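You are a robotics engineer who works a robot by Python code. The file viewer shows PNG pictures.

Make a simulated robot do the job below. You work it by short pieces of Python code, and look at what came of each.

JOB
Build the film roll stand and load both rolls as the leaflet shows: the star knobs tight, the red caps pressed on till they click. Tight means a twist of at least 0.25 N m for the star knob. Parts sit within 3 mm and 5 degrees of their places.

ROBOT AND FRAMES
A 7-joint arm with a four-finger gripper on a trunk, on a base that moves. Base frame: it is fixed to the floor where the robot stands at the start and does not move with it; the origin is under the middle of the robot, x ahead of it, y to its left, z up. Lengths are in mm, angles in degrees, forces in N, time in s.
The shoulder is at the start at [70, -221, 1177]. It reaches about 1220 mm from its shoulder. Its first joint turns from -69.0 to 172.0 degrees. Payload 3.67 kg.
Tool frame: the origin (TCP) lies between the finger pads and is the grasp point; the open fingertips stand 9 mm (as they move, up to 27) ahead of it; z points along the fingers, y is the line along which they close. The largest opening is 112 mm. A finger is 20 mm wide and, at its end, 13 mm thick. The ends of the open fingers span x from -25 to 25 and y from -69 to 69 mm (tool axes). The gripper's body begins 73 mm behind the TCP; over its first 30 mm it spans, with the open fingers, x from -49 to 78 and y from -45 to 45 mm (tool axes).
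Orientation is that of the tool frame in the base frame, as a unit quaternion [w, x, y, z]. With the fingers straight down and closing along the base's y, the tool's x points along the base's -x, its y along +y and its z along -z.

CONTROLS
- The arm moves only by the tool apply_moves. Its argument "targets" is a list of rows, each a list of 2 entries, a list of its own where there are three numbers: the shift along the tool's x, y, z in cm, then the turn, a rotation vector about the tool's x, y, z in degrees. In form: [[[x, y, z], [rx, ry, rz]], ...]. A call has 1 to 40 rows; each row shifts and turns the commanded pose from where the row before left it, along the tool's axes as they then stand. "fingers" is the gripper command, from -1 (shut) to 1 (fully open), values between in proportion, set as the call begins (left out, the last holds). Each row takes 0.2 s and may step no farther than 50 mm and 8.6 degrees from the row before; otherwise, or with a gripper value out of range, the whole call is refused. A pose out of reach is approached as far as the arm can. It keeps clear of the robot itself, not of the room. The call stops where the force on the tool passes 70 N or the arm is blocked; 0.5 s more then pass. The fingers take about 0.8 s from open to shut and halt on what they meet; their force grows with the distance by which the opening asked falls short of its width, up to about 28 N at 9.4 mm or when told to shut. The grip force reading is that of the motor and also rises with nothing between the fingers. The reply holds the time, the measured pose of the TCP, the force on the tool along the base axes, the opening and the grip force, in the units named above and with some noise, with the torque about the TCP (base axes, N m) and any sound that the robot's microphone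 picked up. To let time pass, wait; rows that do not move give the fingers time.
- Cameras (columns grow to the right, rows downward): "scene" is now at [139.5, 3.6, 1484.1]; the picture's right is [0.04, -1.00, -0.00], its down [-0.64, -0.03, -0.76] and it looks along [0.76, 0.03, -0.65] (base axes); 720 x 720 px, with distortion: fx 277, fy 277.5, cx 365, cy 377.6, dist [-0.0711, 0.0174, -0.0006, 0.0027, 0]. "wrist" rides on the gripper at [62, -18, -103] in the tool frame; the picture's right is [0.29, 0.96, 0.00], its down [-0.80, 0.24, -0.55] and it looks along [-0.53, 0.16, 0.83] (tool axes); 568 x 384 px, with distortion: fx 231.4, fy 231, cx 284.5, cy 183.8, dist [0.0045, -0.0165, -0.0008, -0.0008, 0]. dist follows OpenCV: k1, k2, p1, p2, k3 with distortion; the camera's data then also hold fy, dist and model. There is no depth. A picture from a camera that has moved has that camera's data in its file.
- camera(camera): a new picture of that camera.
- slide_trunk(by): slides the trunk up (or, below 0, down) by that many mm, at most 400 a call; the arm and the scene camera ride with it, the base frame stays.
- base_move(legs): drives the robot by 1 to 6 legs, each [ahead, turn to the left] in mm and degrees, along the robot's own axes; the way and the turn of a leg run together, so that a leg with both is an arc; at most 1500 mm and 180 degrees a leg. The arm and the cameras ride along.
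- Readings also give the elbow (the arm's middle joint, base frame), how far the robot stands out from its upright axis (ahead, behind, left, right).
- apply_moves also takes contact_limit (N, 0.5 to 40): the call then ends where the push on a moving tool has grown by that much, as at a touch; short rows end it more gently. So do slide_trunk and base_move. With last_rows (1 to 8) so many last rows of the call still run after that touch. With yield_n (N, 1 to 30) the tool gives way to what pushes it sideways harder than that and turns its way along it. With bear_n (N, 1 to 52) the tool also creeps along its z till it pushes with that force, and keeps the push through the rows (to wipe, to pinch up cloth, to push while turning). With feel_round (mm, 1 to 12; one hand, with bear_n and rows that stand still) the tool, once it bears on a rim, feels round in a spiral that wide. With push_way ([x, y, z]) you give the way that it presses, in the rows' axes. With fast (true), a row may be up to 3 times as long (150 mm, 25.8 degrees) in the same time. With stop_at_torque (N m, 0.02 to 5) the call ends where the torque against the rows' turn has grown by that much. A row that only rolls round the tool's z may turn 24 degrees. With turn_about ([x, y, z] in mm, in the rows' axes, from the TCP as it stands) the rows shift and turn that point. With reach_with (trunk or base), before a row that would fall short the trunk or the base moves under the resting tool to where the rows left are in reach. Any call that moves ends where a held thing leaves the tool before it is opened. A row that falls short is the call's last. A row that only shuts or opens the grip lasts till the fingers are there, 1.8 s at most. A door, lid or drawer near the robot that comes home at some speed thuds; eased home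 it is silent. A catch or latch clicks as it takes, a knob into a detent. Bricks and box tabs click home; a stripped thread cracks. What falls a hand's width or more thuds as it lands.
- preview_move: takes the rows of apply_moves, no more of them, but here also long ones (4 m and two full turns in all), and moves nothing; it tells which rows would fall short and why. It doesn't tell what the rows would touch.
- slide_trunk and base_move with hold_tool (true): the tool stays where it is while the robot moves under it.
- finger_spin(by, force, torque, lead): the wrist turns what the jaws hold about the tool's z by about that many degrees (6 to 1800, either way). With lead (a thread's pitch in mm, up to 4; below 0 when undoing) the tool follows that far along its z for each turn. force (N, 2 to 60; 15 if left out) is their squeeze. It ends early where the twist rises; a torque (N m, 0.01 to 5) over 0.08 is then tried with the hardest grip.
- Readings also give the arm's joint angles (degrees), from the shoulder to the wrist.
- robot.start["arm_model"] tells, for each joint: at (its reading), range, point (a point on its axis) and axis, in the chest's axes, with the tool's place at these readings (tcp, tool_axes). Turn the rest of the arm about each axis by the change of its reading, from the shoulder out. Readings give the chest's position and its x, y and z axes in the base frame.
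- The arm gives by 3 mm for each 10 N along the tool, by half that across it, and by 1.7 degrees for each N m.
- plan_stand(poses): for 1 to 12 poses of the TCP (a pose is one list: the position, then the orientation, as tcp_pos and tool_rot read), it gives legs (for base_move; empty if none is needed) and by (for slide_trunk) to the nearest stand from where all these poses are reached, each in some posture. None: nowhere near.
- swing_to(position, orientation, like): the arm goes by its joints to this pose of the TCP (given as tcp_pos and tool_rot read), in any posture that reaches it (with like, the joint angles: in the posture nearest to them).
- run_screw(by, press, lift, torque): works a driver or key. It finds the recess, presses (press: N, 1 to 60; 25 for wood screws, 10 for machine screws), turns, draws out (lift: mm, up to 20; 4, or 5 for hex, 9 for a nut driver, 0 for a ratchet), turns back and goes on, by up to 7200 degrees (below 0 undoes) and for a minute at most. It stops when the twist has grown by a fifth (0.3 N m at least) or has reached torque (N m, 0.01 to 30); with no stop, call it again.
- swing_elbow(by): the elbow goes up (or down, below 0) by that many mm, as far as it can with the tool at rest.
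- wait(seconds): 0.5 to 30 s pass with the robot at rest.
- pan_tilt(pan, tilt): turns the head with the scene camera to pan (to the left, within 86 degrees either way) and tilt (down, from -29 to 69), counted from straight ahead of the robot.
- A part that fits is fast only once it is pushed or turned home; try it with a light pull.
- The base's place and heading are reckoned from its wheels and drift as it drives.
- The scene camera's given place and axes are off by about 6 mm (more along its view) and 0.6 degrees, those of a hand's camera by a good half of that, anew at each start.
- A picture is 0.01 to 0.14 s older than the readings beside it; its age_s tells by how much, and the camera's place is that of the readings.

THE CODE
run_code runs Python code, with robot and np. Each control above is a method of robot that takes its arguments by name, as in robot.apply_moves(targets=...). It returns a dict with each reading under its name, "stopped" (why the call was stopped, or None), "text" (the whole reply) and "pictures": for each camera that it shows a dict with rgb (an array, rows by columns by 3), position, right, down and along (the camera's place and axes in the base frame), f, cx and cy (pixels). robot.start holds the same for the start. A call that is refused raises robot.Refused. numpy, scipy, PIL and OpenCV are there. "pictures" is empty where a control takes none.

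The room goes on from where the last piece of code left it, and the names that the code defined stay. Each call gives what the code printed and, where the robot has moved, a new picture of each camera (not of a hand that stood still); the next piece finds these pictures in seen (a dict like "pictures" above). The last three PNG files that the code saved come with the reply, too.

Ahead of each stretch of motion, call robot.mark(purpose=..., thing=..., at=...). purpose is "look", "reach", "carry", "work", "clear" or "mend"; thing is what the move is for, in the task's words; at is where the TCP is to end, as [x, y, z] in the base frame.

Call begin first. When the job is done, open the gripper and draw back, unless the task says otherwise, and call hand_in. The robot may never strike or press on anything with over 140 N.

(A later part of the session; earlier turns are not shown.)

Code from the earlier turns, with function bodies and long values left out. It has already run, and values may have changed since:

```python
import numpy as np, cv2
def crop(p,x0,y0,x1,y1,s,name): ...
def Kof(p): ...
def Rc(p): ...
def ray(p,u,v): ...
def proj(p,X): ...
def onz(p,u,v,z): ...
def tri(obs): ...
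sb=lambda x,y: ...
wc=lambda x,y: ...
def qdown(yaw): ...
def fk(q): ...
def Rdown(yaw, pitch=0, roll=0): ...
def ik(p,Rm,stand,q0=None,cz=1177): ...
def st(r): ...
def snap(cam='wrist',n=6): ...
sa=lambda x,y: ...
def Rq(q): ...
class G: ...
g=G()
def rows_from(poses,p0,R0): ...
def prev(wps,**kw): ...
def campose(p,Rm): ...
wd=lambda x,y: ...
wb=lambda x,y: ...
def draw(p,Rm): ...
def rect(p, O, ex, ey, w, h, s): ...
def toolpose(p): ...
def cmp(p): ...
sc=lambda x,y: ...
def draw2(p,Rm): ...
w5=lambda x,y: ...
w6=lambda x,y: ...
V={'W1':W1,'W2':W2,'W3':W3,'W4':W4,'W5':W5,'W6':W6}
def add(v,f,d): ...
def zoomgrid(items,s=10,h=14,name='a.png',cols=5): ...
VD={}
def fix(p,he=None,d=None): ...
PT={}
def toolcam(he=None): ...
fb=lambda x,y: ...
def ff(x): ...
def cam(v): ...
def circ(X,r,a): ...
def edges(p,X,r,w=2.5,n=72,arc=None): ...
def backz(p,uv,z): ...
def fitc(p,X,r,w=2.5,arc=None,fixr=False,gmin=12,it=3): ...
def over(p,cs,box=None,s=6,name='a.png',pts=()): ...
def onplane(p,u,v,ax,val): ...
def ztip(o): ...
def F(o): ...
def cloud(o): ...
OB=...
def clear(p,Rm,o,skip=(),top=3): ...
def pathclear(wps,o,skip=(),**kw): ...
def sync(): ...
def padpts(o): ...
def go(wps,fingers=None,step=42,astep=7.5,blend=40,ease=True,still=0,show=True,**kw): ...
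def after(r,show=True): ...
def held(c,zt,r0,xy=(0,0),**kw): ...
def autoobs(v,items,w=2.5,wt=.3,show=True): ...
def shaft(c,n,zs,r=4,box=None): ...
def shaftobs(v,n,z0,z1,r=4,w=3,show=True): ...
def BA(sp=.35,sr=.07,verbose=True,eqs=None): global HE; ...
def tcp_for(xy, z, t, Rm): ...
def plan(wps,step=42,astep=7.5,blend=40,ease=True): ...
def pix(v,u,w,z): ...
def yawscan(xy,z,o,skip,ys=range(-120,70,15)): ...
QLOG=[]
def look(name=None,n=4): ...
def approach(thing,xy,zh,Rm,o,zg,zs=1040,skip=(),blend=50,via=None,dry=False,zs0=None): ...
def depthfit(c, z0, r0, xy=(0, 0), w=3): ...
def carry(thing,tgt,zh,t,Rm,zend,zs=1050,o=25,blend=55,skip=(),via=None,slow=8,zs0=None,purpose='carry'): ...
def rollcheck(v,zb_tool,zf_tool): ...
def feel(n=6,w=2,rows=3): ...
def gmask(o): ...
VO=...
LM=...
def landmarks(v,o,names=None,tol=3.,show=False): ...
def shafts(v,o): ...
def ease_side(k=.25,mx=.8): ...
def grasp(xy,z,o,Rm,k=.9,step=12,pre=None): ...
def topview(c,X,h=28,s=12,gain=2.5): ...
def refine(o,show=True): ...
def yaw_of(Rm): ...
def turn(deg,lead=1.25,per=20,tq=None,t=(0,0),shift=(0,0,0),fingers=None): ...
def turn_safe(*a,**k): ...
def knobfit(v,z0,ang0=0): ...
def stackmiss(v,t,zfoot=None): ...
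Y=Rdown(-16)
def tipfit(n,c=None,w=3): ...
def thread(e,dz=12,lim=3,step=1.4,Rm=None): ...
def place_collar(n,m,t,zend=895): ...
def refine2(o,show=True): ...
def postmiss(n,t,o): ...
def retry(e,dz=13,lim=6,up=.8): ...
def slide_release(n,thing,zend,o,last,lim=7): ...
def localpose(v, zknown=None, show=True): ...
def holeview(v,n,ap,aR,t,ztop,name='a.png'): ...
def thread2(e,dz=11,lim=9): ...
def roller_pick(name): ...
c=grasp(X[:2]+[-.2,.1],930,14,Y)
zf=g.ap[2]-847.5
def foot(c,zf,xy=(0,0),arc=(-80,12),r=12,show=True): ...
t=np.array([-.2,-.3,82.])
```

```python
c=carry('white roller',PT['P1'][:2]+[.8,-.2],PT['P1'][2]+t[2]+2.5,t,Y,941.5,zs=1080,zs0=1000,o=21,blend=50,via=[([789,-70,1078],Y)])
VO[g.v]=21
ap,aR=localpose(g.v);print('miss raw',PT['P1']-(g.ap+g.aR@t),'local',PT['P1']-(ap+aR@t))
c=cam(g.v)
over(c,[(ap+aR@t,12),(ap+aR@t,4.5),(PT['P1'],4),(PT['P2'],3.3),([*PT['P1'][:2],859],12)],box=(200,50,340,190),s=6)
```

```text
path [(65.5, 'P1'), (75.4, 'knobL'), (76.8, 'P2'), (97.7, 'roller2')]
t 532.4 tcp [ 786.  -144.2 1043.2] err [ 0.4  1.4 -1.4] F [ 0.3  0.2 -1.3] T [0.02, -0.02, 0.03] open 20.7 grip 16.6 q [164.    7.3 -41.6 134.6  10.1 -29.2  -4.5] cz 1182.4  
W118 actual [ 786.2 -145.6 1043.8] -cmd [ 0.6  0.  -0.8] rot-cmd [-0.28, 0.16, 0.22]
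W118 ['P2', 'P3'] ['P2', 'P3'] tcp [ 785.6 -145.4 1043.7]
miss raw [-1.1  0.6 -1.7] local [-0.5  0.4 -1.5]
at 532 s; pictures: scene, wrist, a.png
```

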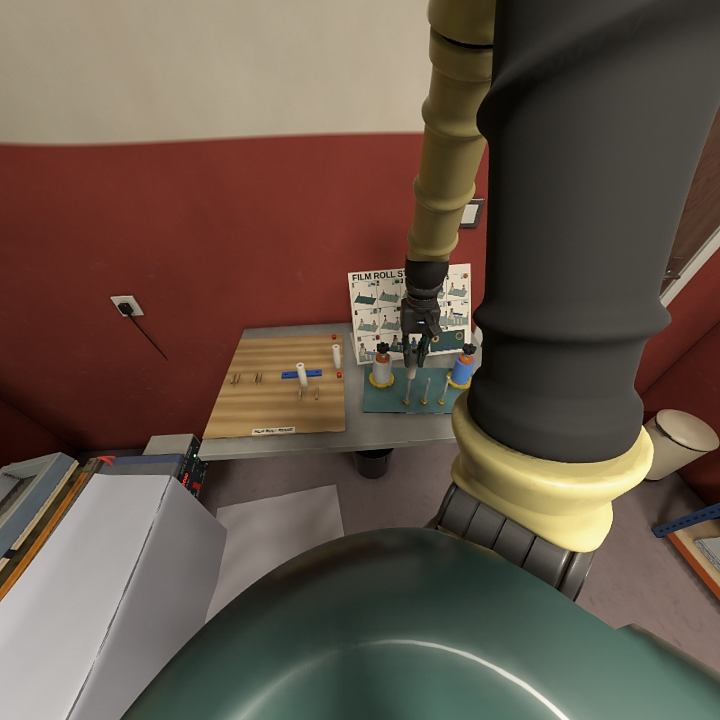

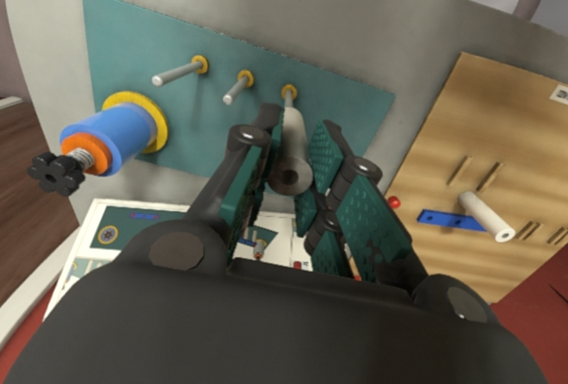

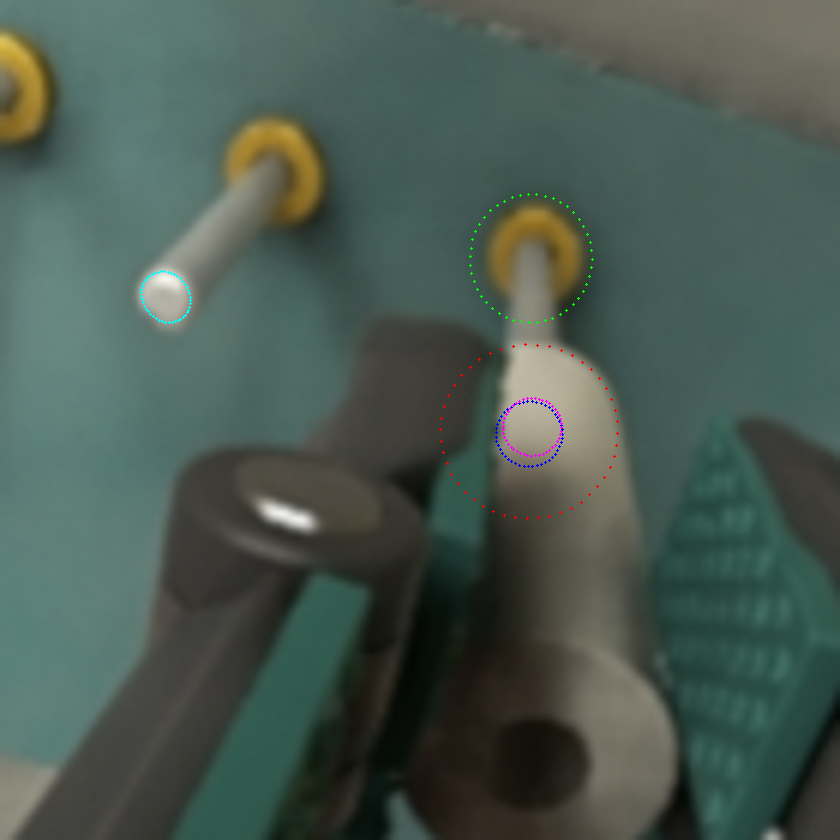

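```python
r=thread2([-.4,.3]);c=look();print(g.r['ft_force'])
```

```text
t 535.5 tcp [ 785.1 -145.6 1032. ] err [-0.1 -0.3 -1.6] F [ 0.7 -0.7 -0.6] T [-0.03, -0.01, 0.05] open 20.7 grip 17.2 q [163.    8.2 -41.2 134.8  10.3 -27.6  -4.5] cz 1182.4  
W119 actual [ 784.4 -145.5 1031.2] -cmd [-0.8 -0.2 -2.5] rot-cmd [-0.23, 0.2, 0.29]
[0.7, -0.7, -0.6]
at 536 s; pictures: scene, wrist
```

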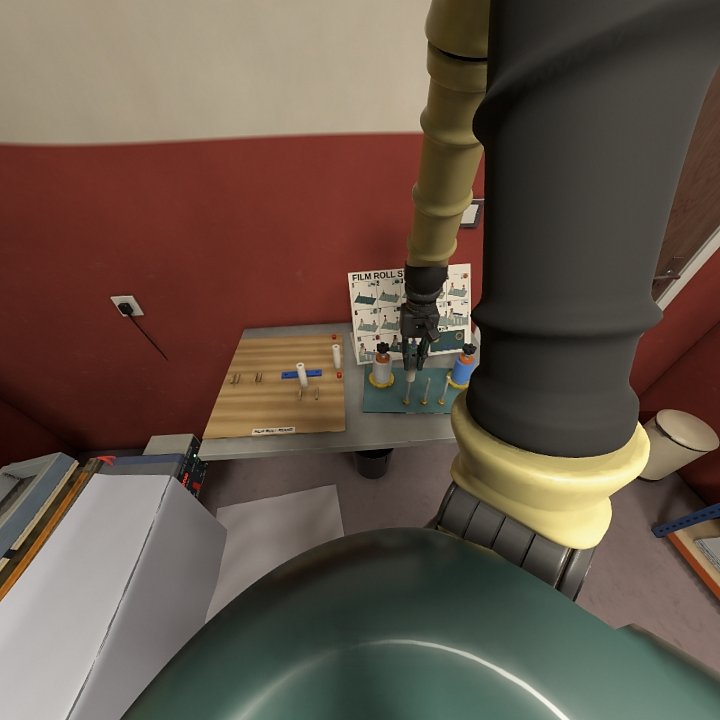

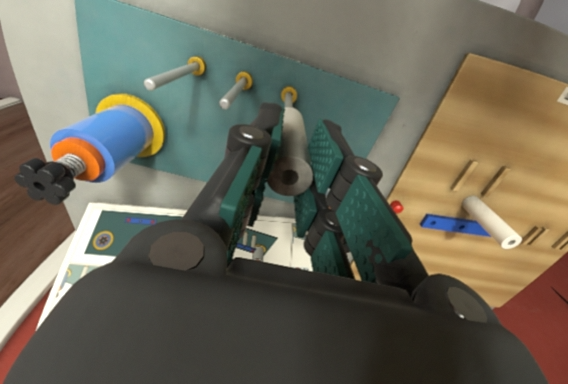

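```python
def seat_roller(n,zend=941.5):
    d=ease_side()
    r=go([(np.r_[g.p[:2]+d,zend+8],Y),(np.r_[g.p[:2]+d,zend],Y)],step=5,contact_limit=8,ease=False,blend=.1)
    look()
    return r
r=seat_roller('P1',942.5)
VO[g.v]=21
c=cam(g.v);Xh2,r2,t1=held(c,-2,12,w=3)
over(c,[(Xh2,r2),(PT['P1'],3.3)],box=(240,90,350,220),s=7)
```

```text
t 539.7 tcp [ 785.8 -145.9  939.3] err [ 0.6 -0.6 -3.2] F [ 0.1  0.7 -0.4] T [0.02, 0.02, -0.02] open 20.7 grip 16.9 q [155.   16.5 -37.9 135.4  10.9 -15.5  -5.1] cz 1182.4  
W120 actual [ 784.4 -145.8  940.5] -cmd [-0.8 -0.5 -2. ] rot-cmd [-0.31, 0.19, 0.21]
held [-0.17, -0.2, -2.0] r 11.98 res 0.09 44
at 540 s; pictures: scene, wrist, a.png
```

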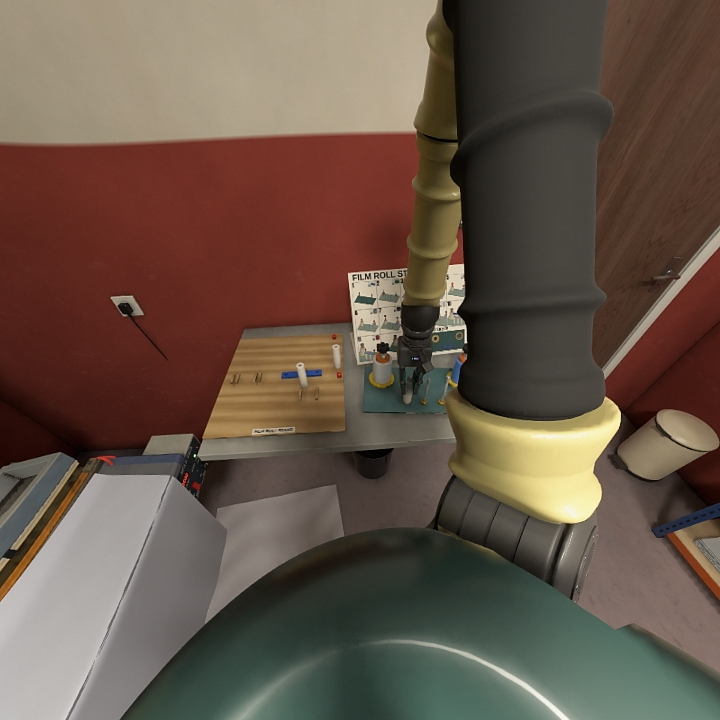

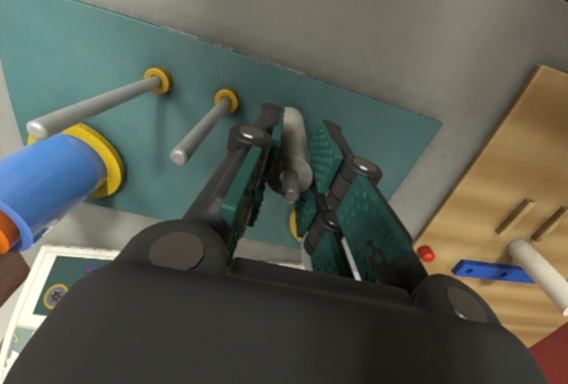

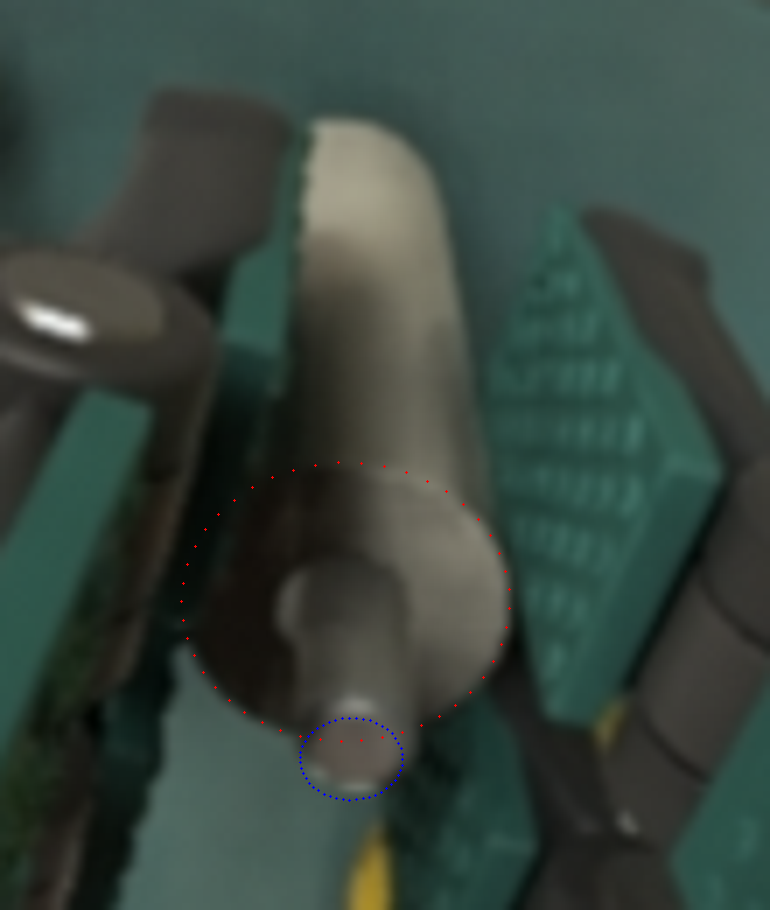

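```python
print(clear([*PT['roller3'][:2],930],Y,36,['roller3']),clear([*PT['roller2'][:2],930],Y,36,['roller2']))
robot.mark(purpose='clear',thing='white roller',at=[*PT['P1'][:2],1010])
r=go([],still=1,fingers=F(36));g.last=24;c=look();VO[g.v]=36;vrel=g.v
Xh2,r2,t1=held(c,-2,12,w=3)
over(c,[(Xh2,r2),(PT['P1'],3.3)],box=(240,90,350,220),s=7,name='b.png')
X,r_=roller_pick('roller2')
OB['rollerP1']=[*PT['P1'][:2],12,943]
```

```text
[(34.0, 'leaflet'), (45.5, 'red1'), (49.8, 'bar0')] [(47.3, 'bar7'), (47.5, 'bar6'), (47.6, 'bar8')]
t 540.4 tcp [ 785.8 -145.4  939.6] err [ 0.6 -0.1 -2.9] F [ 0.4  0.3 -0.5] T [0.0, 0.04, 0.03] open 35.4 grip 0.0 q [155.   16.5 -37.9 135.4  11.  -15.5  -5.1] cz 1182.4 ['mean force: [-0.06, 0.0, -0.07]'] 
W121 actual [ 784.9 -146.2  940.5] -cmd [-0.4 -0.9 -2. ] rot-cmd [-0.26, 0.17, 0.31]
held [0.51, -0.65, -2.0] r 11.97 res 0.06 58
path [(14.2, 'P1'), (14.2, 'P1'), (17.7, 'P2'), (17.7, 'P2'), (29.3, 'knobL')] at grasp [(47.3, 'bar7'), (47.5, 'bar6'), (47.6, 'bar8')]
t 543.9 tcp [939.6 141.8 962.7] err [ 0.3 -0.5 -2.3] F [-0.2  0.1  0.2] T [-0.02, 0.02, 0.0] open 35.4 grip 0.0 q [140.8  -3.6 -17.3 110.9  24.  -34.5  14.6] cz 1182.1  
W122 actual [939.7 141.2 963.1] -cmd [ 0.3 -1.1 -1.9] rot-cmd [-0.19, 0.12, 0.24]
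[940.7 142.1 931.4] 12.058581120566902 0.04192768554160686 55 in tool [-0.8  1.2 31.7]
at 544 s; pictures: scene, wrist, b.png, a.png
```

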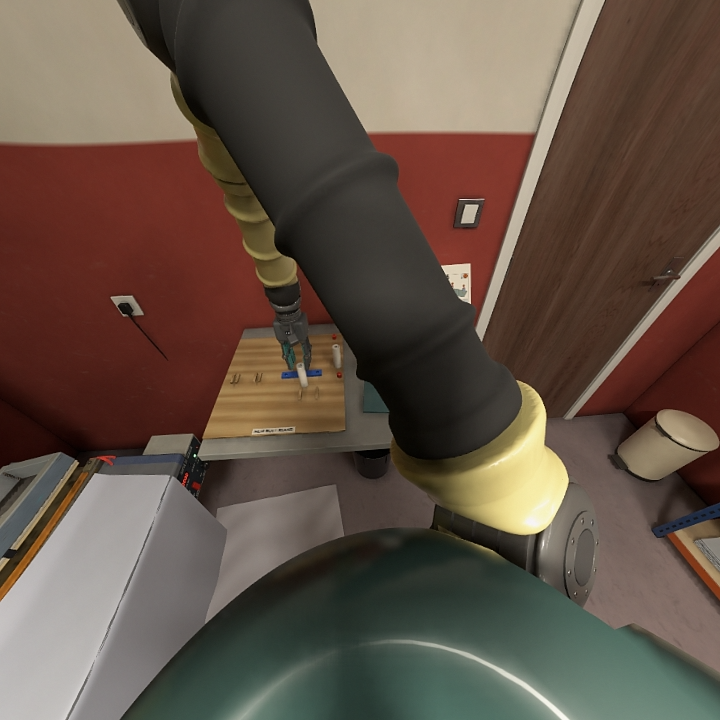

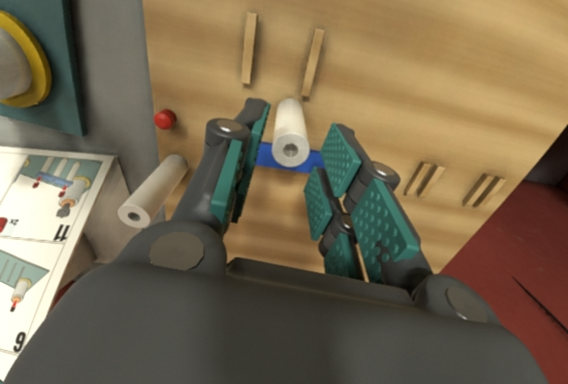

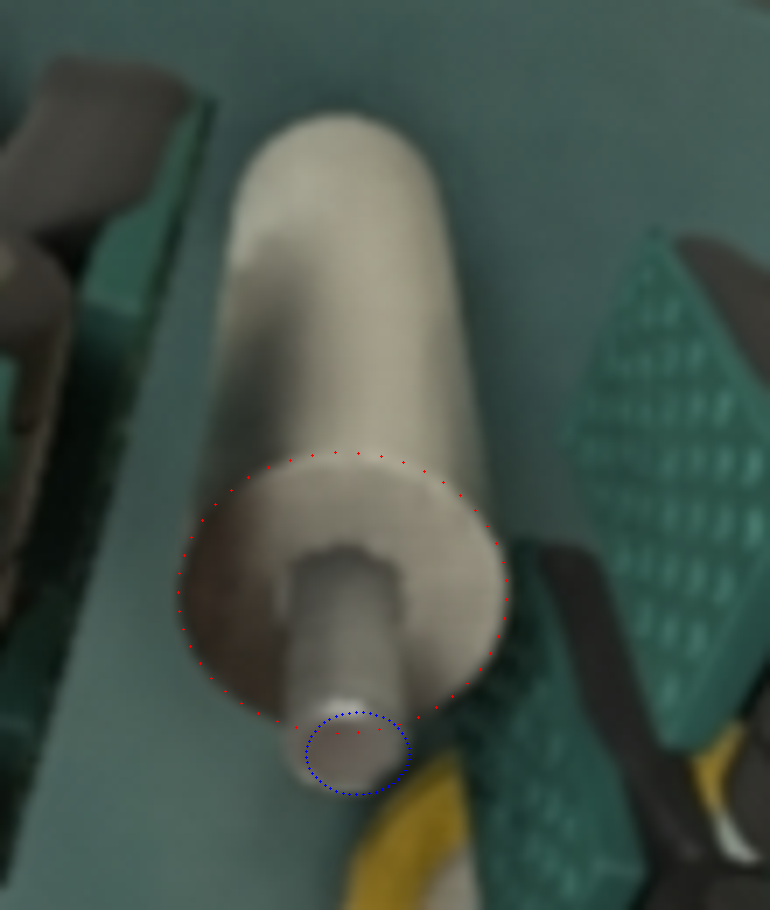

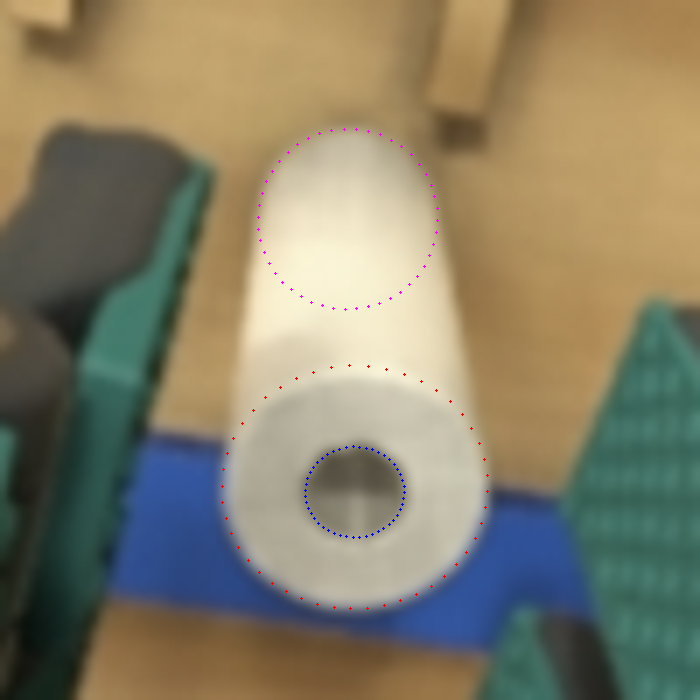

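```python
def roller_grip(name,X):
    c=grasp(X[:2]+[-.3,-.2],930,14,Y,k=.7)
    zt=g.ap[2]
    Xh,r_,t0=held(c,zt-931.4,12,w=4)
    Xh2,r2,t1=held(c,zt-931.4,4.5,w=3)
    tf=foot(c,zt-847.5,t0[:2],show=False)
    over(c,[(Xh,r_),(Xh2,r2),(g.ap+g.aR@tf,12)],box=(240,90,350,220),s=7)
    OB.pop(name);LM.pop(name,None)
    return t0,tf
t0,tf=roller_grip('roller2',X)
print([ (q['v'],np.round(q['ap']-q['cmd'],1).tolist(),np.round(q['cmd']).tolist()) for q in QLOG if np.linalg.norm(q['cmd'][:2]-PT['P2'][:2])<8])
```

```text
t 546.3 tcp [940.9 142.5 928.3] err [ 0.8 -0.1 -3.1] F [-0.4  0.1 -0.2] T [0.03, -0.02, -0.02] open 19.8 grip 15.5 q [137.8  -2.5 -16.4 110.5  24.4 -31.5  14.3] cz 1182.1 ['mean force: [-0.07, 0.05, 0.08]'] 
W123 actual [940.7 142.  928.2] -cmd [ 0.6 -0.6 -3.2] rot-cmd [-0.3, 0.19, 0.23]
held [0.32, -0.31, -3.2] r 11.95 res 0.08 58
held [0.14, -0.38, -3.2] r 4.73 res 0.09 65
foot [-0.2 -0.3 80.7] 0.15 69
[('W106', [0.9, 0.8, 0.3], [770.0, -196.0, 986.0]), ('W107', [0.1, -1.2, -0.0], [770.0, -196.0, 981.0]), ('W108', [-1.9, -0.6, -0.0], [770.0, -195.0, 983.0]), ('W109', [0.2, -0.1, -0.6], [770.0, -195.0, 971.0]), ('W110', [0.2, -0.4, 0.7], [771.0, -195.0, 910.0])]
at 546 s; pictures: scene, wrist, a.png
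```

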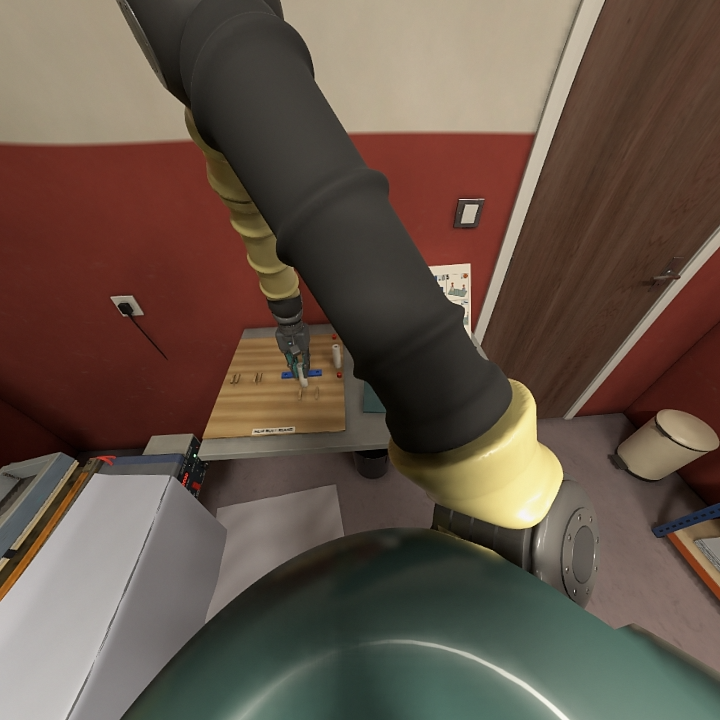

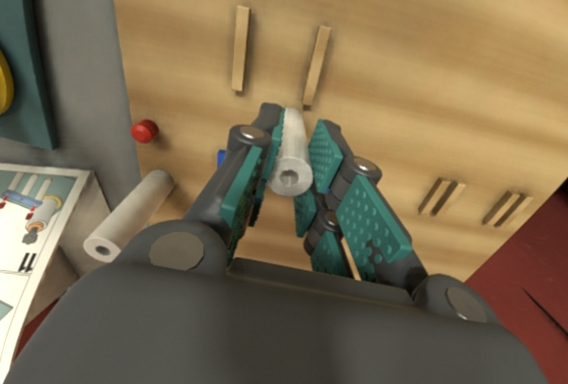

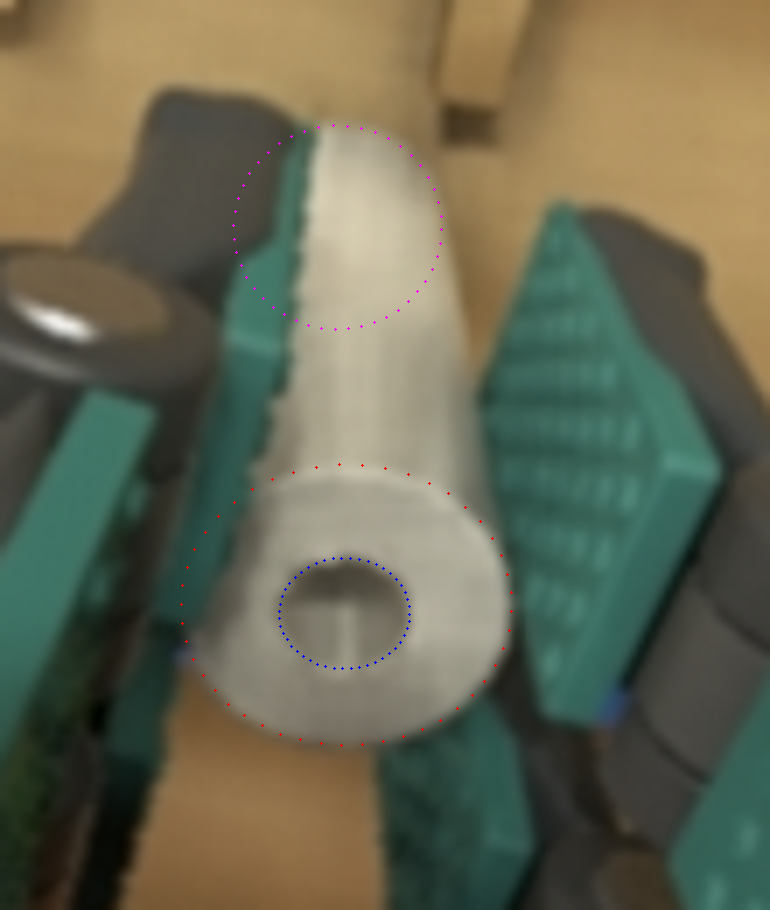

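```python
t=np.array([-.1,-.3,81.])
def roller_hover(n,via,bias=(.2,0),zs=1080):
    c=carry('white roller',PT[n][:2]+bias,PT[n][2]+t[2]+3,t,Y,941.5,zs=zs,zs0=1000,o=21,blend=50,via=via)
    VO[g.v]=21
    ap,aR=localpose(g.v);m=PT[n]-(ap+aR@t);print('miss raw',PT[n]-(g.ap+g.aR@t),'local',m)
    c=cam(g.v)
    over(c,[(ap+aR@t,12),(ap+aR@t,4.5),(PT[n],4),([*PT[n][:2],859],9)],box=(220,50,360,190),s=6)
    return m
m=roller_hover('P2',[([826,-85,1078],Y)])
```

```text
path [(53.3, 'knobL'), (62.2, 'P1'), (62.5, 'P3'), (65.2, 'P2')]
t 550.6 tcp [ 770.7 -195.3 1035.2] err [-0.1 -0.1 -1.6] F [0.4 0.  0.1] T [-0.01, 0.02, 0.0] open 19.8 grip 15.1 q [163.2   8.7 -48.6 135.1  14.6 -28.1 -15.5] cz 1182.3  
W124 actual [ 770.6 -195.5 1034. ] -cmd [-0.2 -0.3 -2.8] rot-cmd [-0.15, -0.17, 0.3]
W124 ['P3'] ['P3'] tcp [ 771.2 -195.5 1034.2]
miss raw [-0.2  0.5 -0.2] local [-0.8  0.5 -0.4]
at 551 s; pictures: scene, wrist, a.png
```

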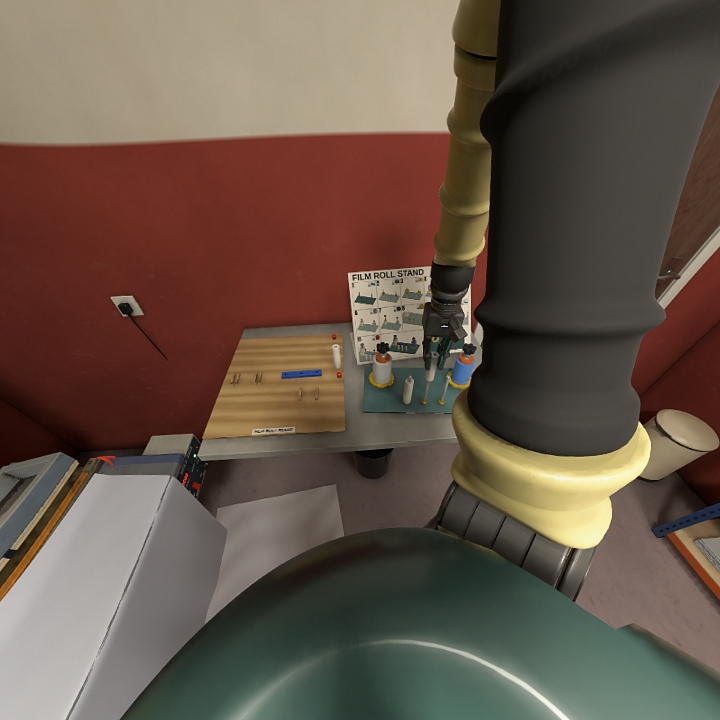

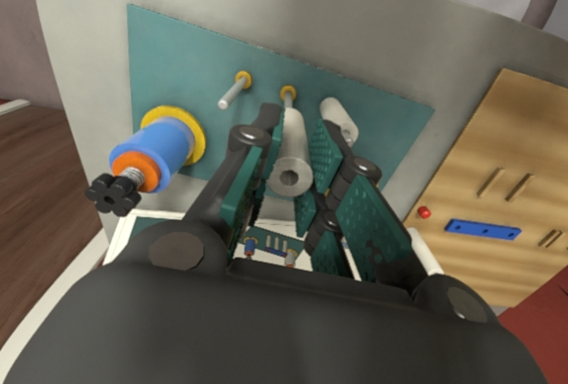

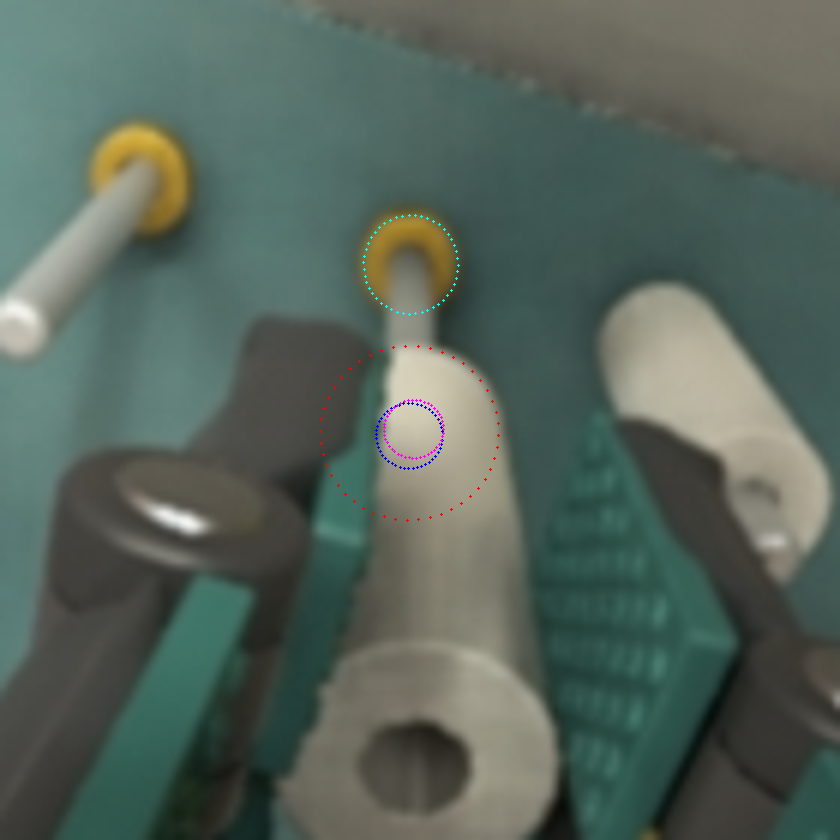

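```python
r=thread2([-.3,.2],dz=9)
if not r['stopped'] and abs(r['ft_force'][2])<4:
    print(clear([*PT['P2'][:2],940],Y,21,['P2']),clear([*PT['P2'][:2],940],Y,35,['P2']))
    r=seat_roller('P2',941.5)
else: look()
```

```text
t 553.1 tcp [ 770.  -195.1 1027.4] err [-0.5 -0.1 -0.4] F [-0.2  0.2 -0.2] T [-0.02, 0.0, -0.01] open 19.8 grip 15.4 q [162.8   9.4 -48.3 135.3  14.7 -26.9 -15.6] cz 1182.3  
[(14.7, 'P3'), (14.9, 'P1'), (16.7, 'rollerP1')] [(8.3, 'P3'), (8.5, 'P1'), (9.9, 'rollerP1')]
t 557.2 tcp [ 770.1 -194.5  940.7] err [-0.4  0.5 -0.8] F [ 0.6  0.  -0.7] T [0.01, -0.03, 0.04] open 19.8 grip 15.0 q [156.5  18.6 -44.6 135.9  15.5 -15.1 -16.2] cz 1182.3  
W125 actual [ 771.5 -195.3  940.5] -cmd [ 1.  -0.3 -1. ] rot-cmd [-0.11, -0.05, 0.24]
at 557 s; pictures: scene, wrist
```

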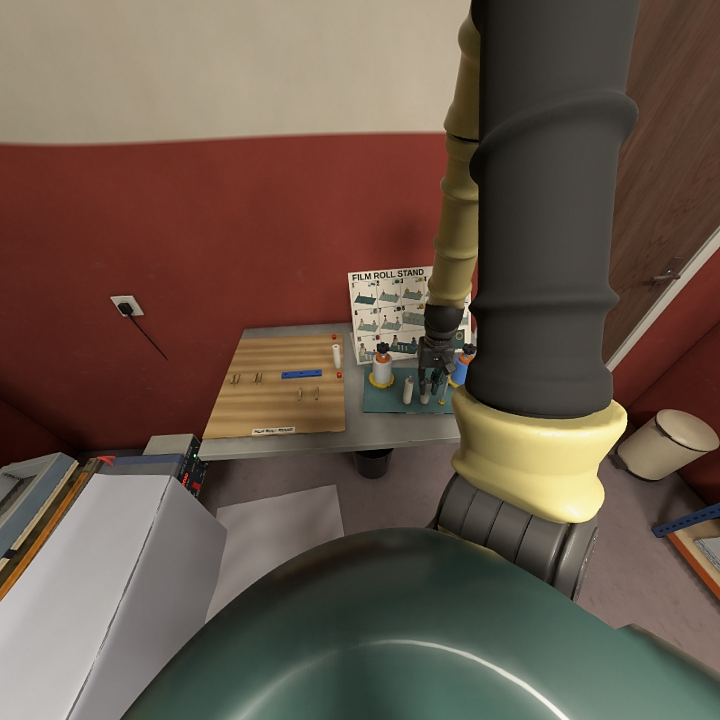

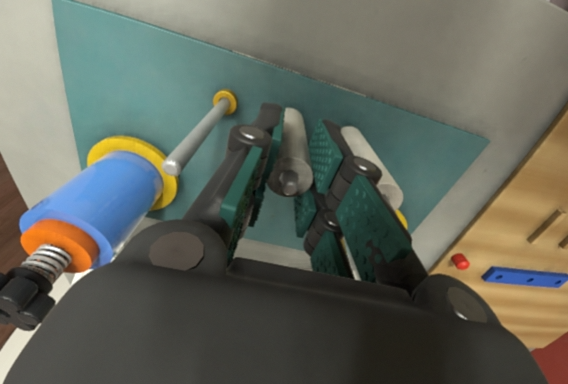

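```python
robot.mark(purpose='clear',thing='white roller',at=[*PT['P2'][:2],1010])
r=go([],still=1,fingers=F(36));g.last=24;c=look();VO[g.v]=36
Xh2,r2,t1=held(c,-2,12,w=3)
over(c,[(Xh2,r2),(PT['P2'],3.3)],box=(240,90,350,220),s=7,name='b.png')
W=PT['roller3'][:2]
c=approach('white roller',W,965,Y,36,930,skip=['roller3'],zs=1035,zs0=1035,blend=40)
X,r_,e,k=fitc(c,[*W,931.4],12,w=6);print(X,r_,e,k,'in tool',g.aR.T@(X-g.ap))
over(c,[(X,r_),(X,4.5),([*X[:2],847.5],12)],box=(240,80,340,180),s=7)
OB['rollerP2']=[*PT['P2'][:2],12,943]
```

```text
t 557.7 tcp [ 770.4 -194.9  940.4] err [-0.1  0.1 -1.1] F [ 0.4 -0.6  0.6] T [0.01, 0.01, -0.01] open 36.1 grip 0.0 q [156.4  18.6 -44.6 135.9  15.5 -15.1 -16.2] cz 1182.3 ['mean force: [-0.11, -0.06, -0.23]'] 
W126 actual [ 771.8 -195.6  940.1] -cmd [ 1.4 -0.6 -1.4] rot-cmd [-0.1, -0.03, 0.23]
held [-0.36, 0.46, -2.0] r 12.18 res 0.08 62
path [(8.8, 'rollerP1'), (8.9, 'rollerP1'), (14.2, 'P2'), (14.2, 'P2'), (16.8, 'P1')] at grasp [(34.0, 'leaflet'), (45.5, 'red1'), (49.8, 'bar0')]
t 560.9 tcp [999.4  23.2 963. ] err [ 0.7  0.8 -2. ] F [ 0.6 -0.3  0. ] T [-0.03, -0.01, -0.03] open 36.1 grip 0.1 q [138.5   3.4 -27.2 106.5  25.6 -37.1   2.4] cz 1182.2  
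W127 actual [998.4  22.3 962.6] -cmd [-0.2 -0.1 -2.4] rot-cmd [-0.13, -0.02, 0.3]
[999.4  22.6 931.4] 11.749255154810964 0.09731912627564476 66 in tool [-0.8  0.7 31.2]
at 561 s; pictures: scene, wrist, b.png, a.png
```

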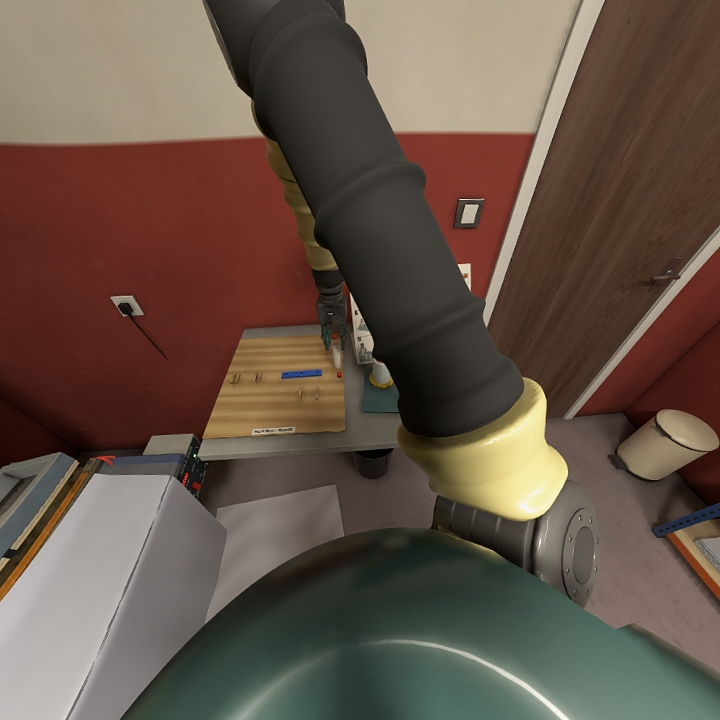

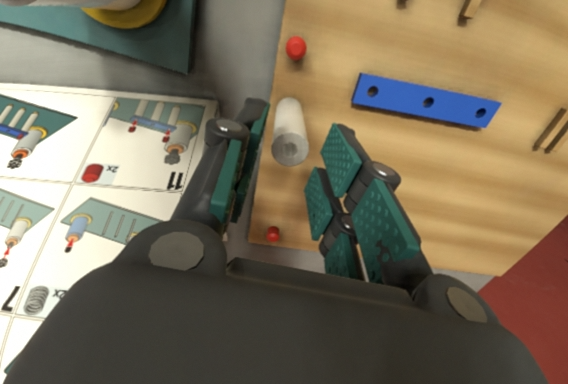

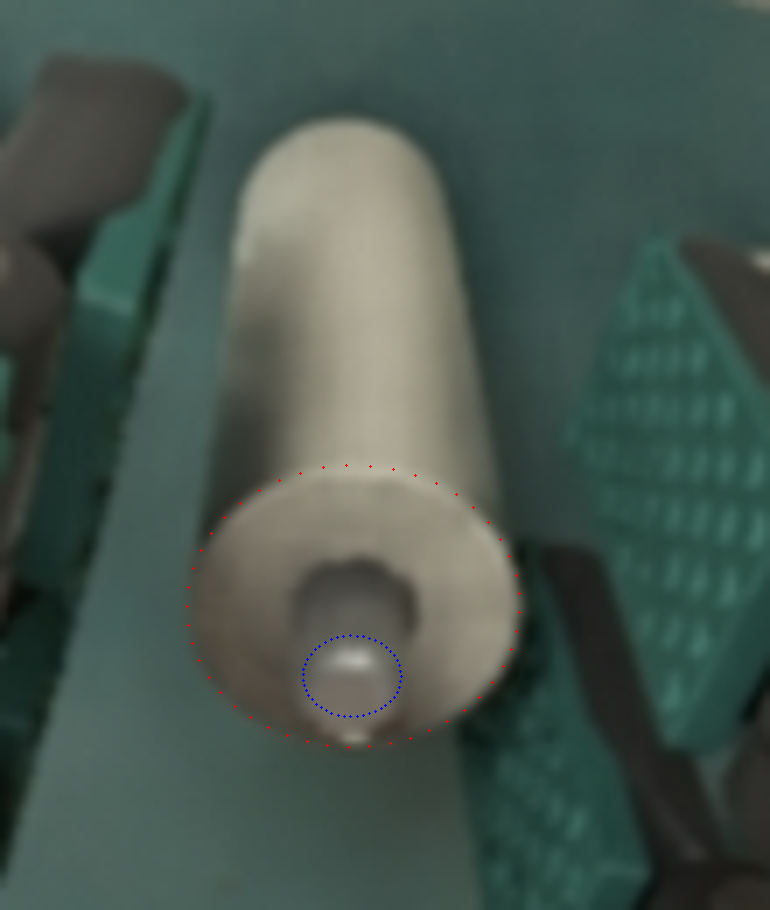

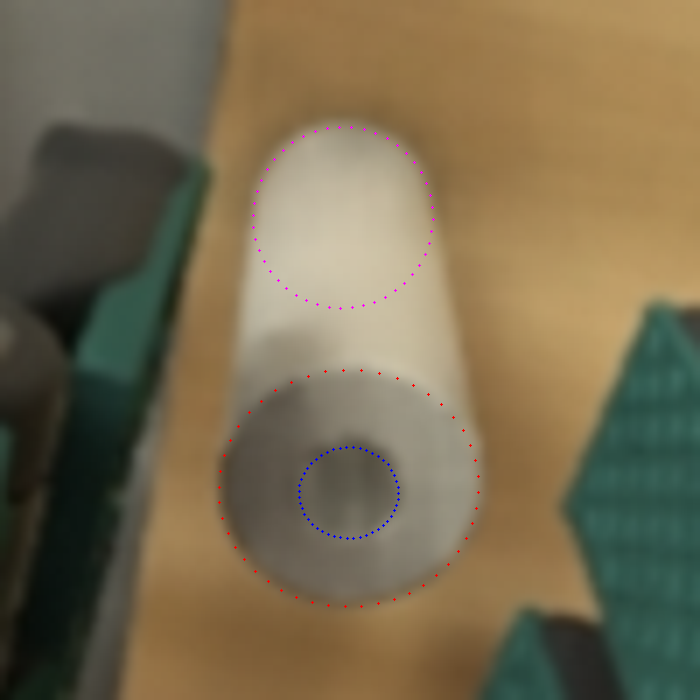

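```python
vA=g.v
t0,tf=roller_grip('roller3',X);vB=g.v
print([ (q['v'],np.round(q['ap']-q['cmd'],1).tolist(),np.round(q['cmd']).tolist()) for q in QLOG if np.linalg.norm(q['cmd'][:2]-PT['P3'][:2])<8])
```

```text
t 563.3 tcp [998.5  22.9 929.5] err [-0.8  0.4 -2.2] F [-0.1 -0.1  1. ] T [-0.02, 0.02, 0.0] open 21.0 grip 14.8 q [135.7   4.4 -26.3 106.2  27.1 -34.5   1.1] cz 1180.2 ['mean force: [-0.04, -0.05, 0.03]'] 
W128 actual [999.3  23.  929.7] -cmd [ 0.   0.5 -2. ] rot-cmd [-0.11, -0.0, 0.21]
held [-0.65, -0.19, -1.7] r 11.97 res 0.12 58
held [-0.49, -0.44, -1.7] r 4.87 res 0.2 66
foot [-0.1  0.1 82.2] 0.05 72
[('W113', [-0.7, 0.5, -0.7], [756.0, -245.0, 992.0]), ('W114', [0.1, -0.5, -1.0], [756.0, -245.0, 981.0]), ('W115', [0.2, -0.1, -1.0], [756.0, -245.0, 908.0])]
at 563 s; pictures: scene, wrist, a.png
```

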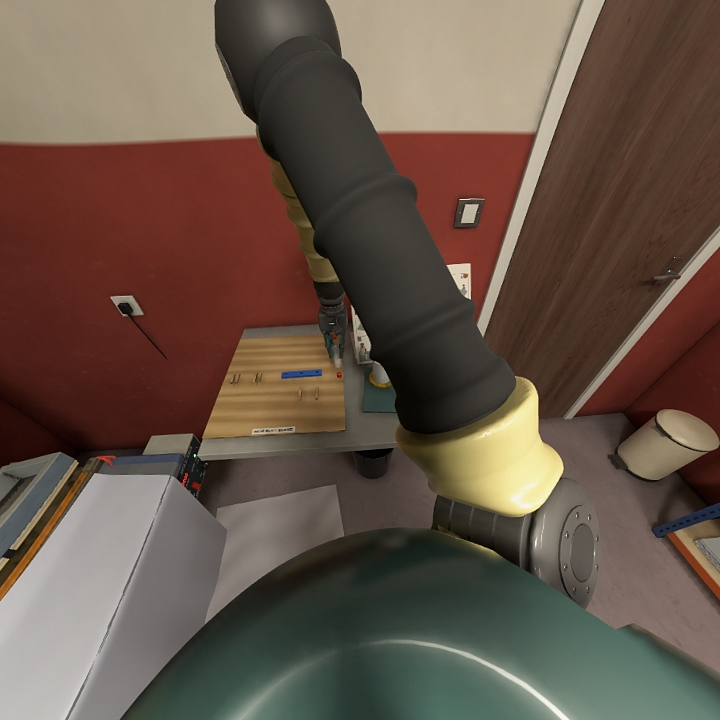

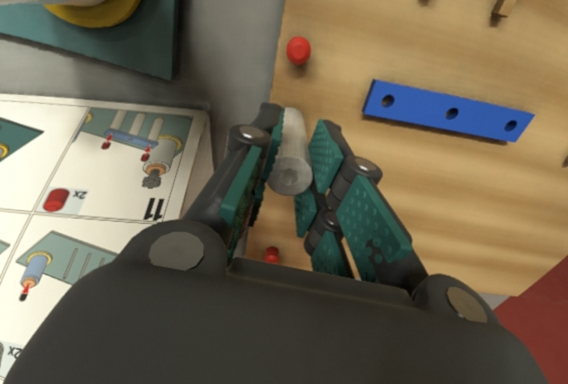

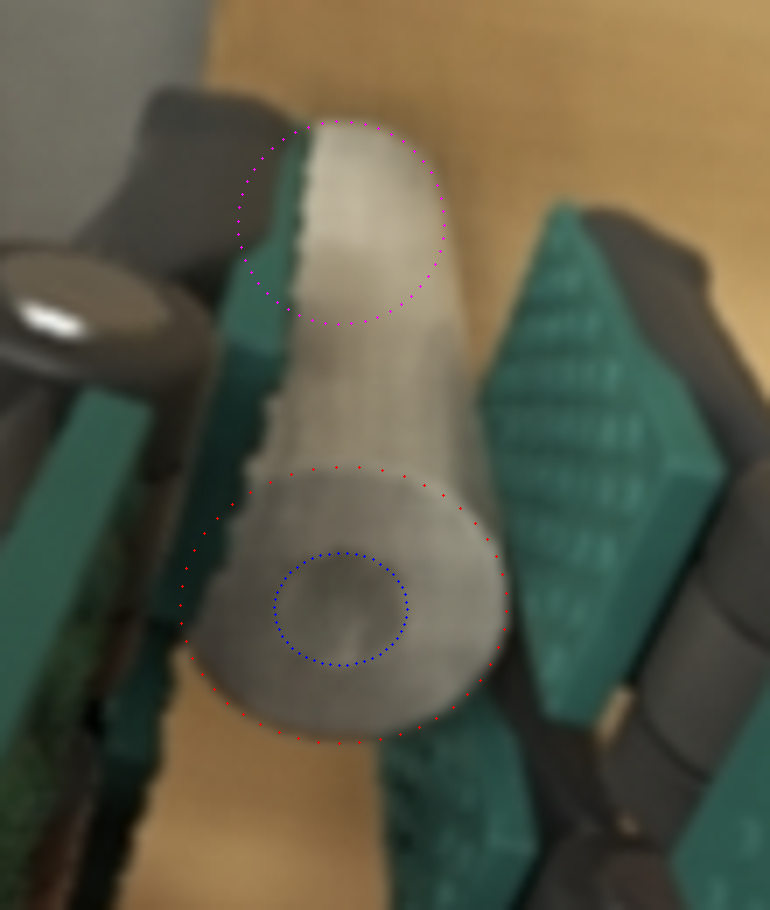

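```python
t=np.array([-.1,0,82.2])
def footclear(wp,pts,rad,skip=(),**kw):
    best={}
    ps=plan(wp,step=5,**kw)
    for p,Rm in ps:
        for tt in pts:
            q=p+Rm@np.array(tt,float)
            for n,(x,y,r_,z) in OB.items():
                if n in skip: continue
                dr=np.hypot(q[0]-x,q[1]-y)-r_-rad;dz=q[2]-z
                d=np.hypot(dr,dz) if dr>0 and dz>0 else max(dr,dz);best[n]=min(best.get(n,1e9),d)
    return sorted([(round(d,1),n) for n,d in best.items()])[:4]
via=[([925,-45,1098],Y)]
wp=[([*g.p[:2],1040],None)]+via+[([*PT['P3'][:2],1092],Y),([*PT['P3'][:2],1053],Y)]
fc=footclear(wp,[t],12,skip=['P3'],blend=50,ease=False);print(fc);assert fc[0][0]>14
def roller_hover(n,via,bias=(.2,0),zs=1080,zs0=1000):
    c=carry('white roller',PT[n][:2]+bias,PT[n][2]+t[2]+4,t,Y,941.5,zs=zs,zs0=zs0,o=21,blend=50,via=via)
    VO[g.v]=21
    ap,aR=localpose(g.v);m=PT[n]-(ap+aR@t);print('miss raw',PT[n]-(g.ap+g.aR@t),'local',m)
    c=cam(g.v)
    over(c,[(ap+aR@t,12),(ap+aR@t,4.5),(PT[n],4),([*PT[n][:2],859],9)],box=(220,50,360,190),s=6)
    return m
m=roller_hover('P3',via,bias=(0,.1),zs=1092,zs0=1040)
```

```text
[(np.float64(25.7), 'knobL'), (np.float64(32.8), 'SL'), (np.float64(33.6), 'red1'), (np.float64(39.4), 'rollerP2')]
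path [(43.7, 'leaflet'), (67.2, 'P3'), (67.3, 'red1'), (74.2, 'bar0')]
t 568.1 tcp [ 756.8 -244.3 1044.2] err [ 0.6  1.  -2.1] F [ 0.  -0.5 -0.4] T [0.01, 0.02, 0.0] open 20.4 grip 15.3 q [159.6   6.4 -57.8 134.4  26.5 -32.  -33.6] cz 1180.4  
W129 actual [ 756.6 -244.6 1044.2] -cmd [ 0.4  0.7 -2.1] rot-cmd [-0.04, 0.03, 0.15]
W129 [] ['P1'] tcp [ 755.5 -243.6 1044.1]
miss raw [-0.3 -0.7 -1.9] local [ 0.8 -1.8 -1.8]
at 568 s; pictures: scene, wrist, a.png
```

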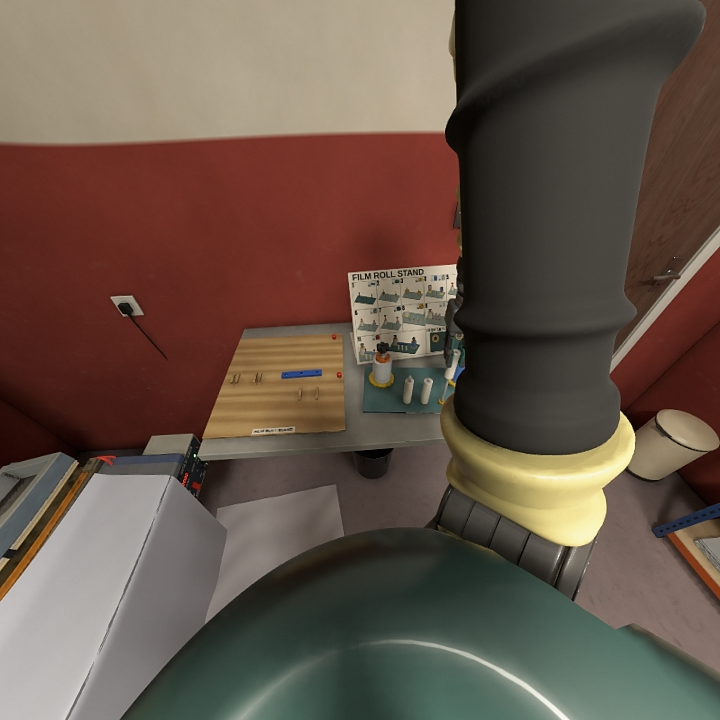

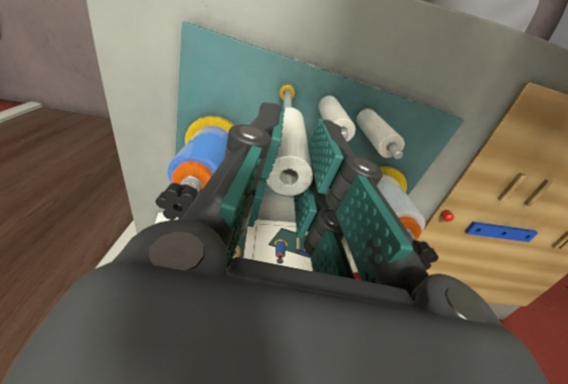

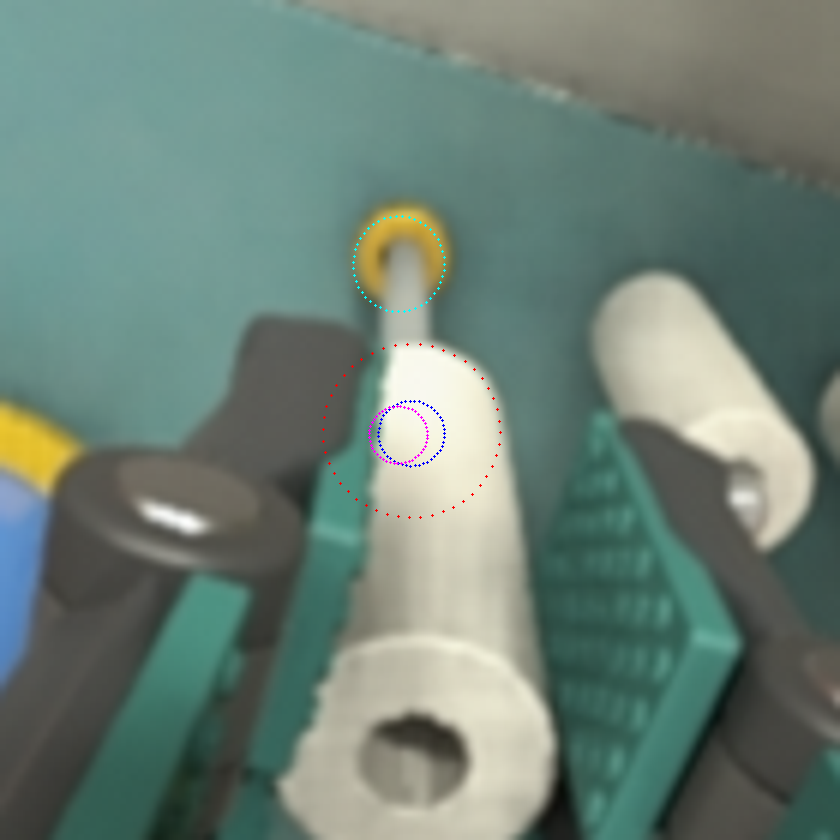

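```python
for v,n in [('W118','P1'),('W124','P2'),('W129','P3')]:
    keep=VD.get(v);VD[v]=np.zeros(6);c=cam(v);ap,aR=toolpose(V[v])
    Xc,r_,e,k=fitc(c,[*PT[n][:2],859],9,w=3,arc=(60,300))
    print(v,Xc-np.r_[PT[n][:2],859],r_,e,k,'collar - foot',Xc[:2]-(ap+aR@t)[:2])
    if v!='W129':VD[v]=keep
over(c,[(ap+aR@t,12),(ap+aR@t,4.5),(PT[n],4),(Xc,r_)],box=(260,70,320,140),s=12)
```

```text
W118 [0.4 0.6 0. ] 9.04284710518677 0.07884014661957828 72 collar - foot [-0.8  0.9]
W124 [-0.9 -0.3  0. ] 8.940235947708167 0.07174795486855601 72 collar - foot [-1.2 -0.1]
W129 [-0.3 -0.4  0. ] 8.924202049940424 0.09073330218947628 72 collar - foot [-0.6 -1.1]
at 568 s; pictures: a.png
```

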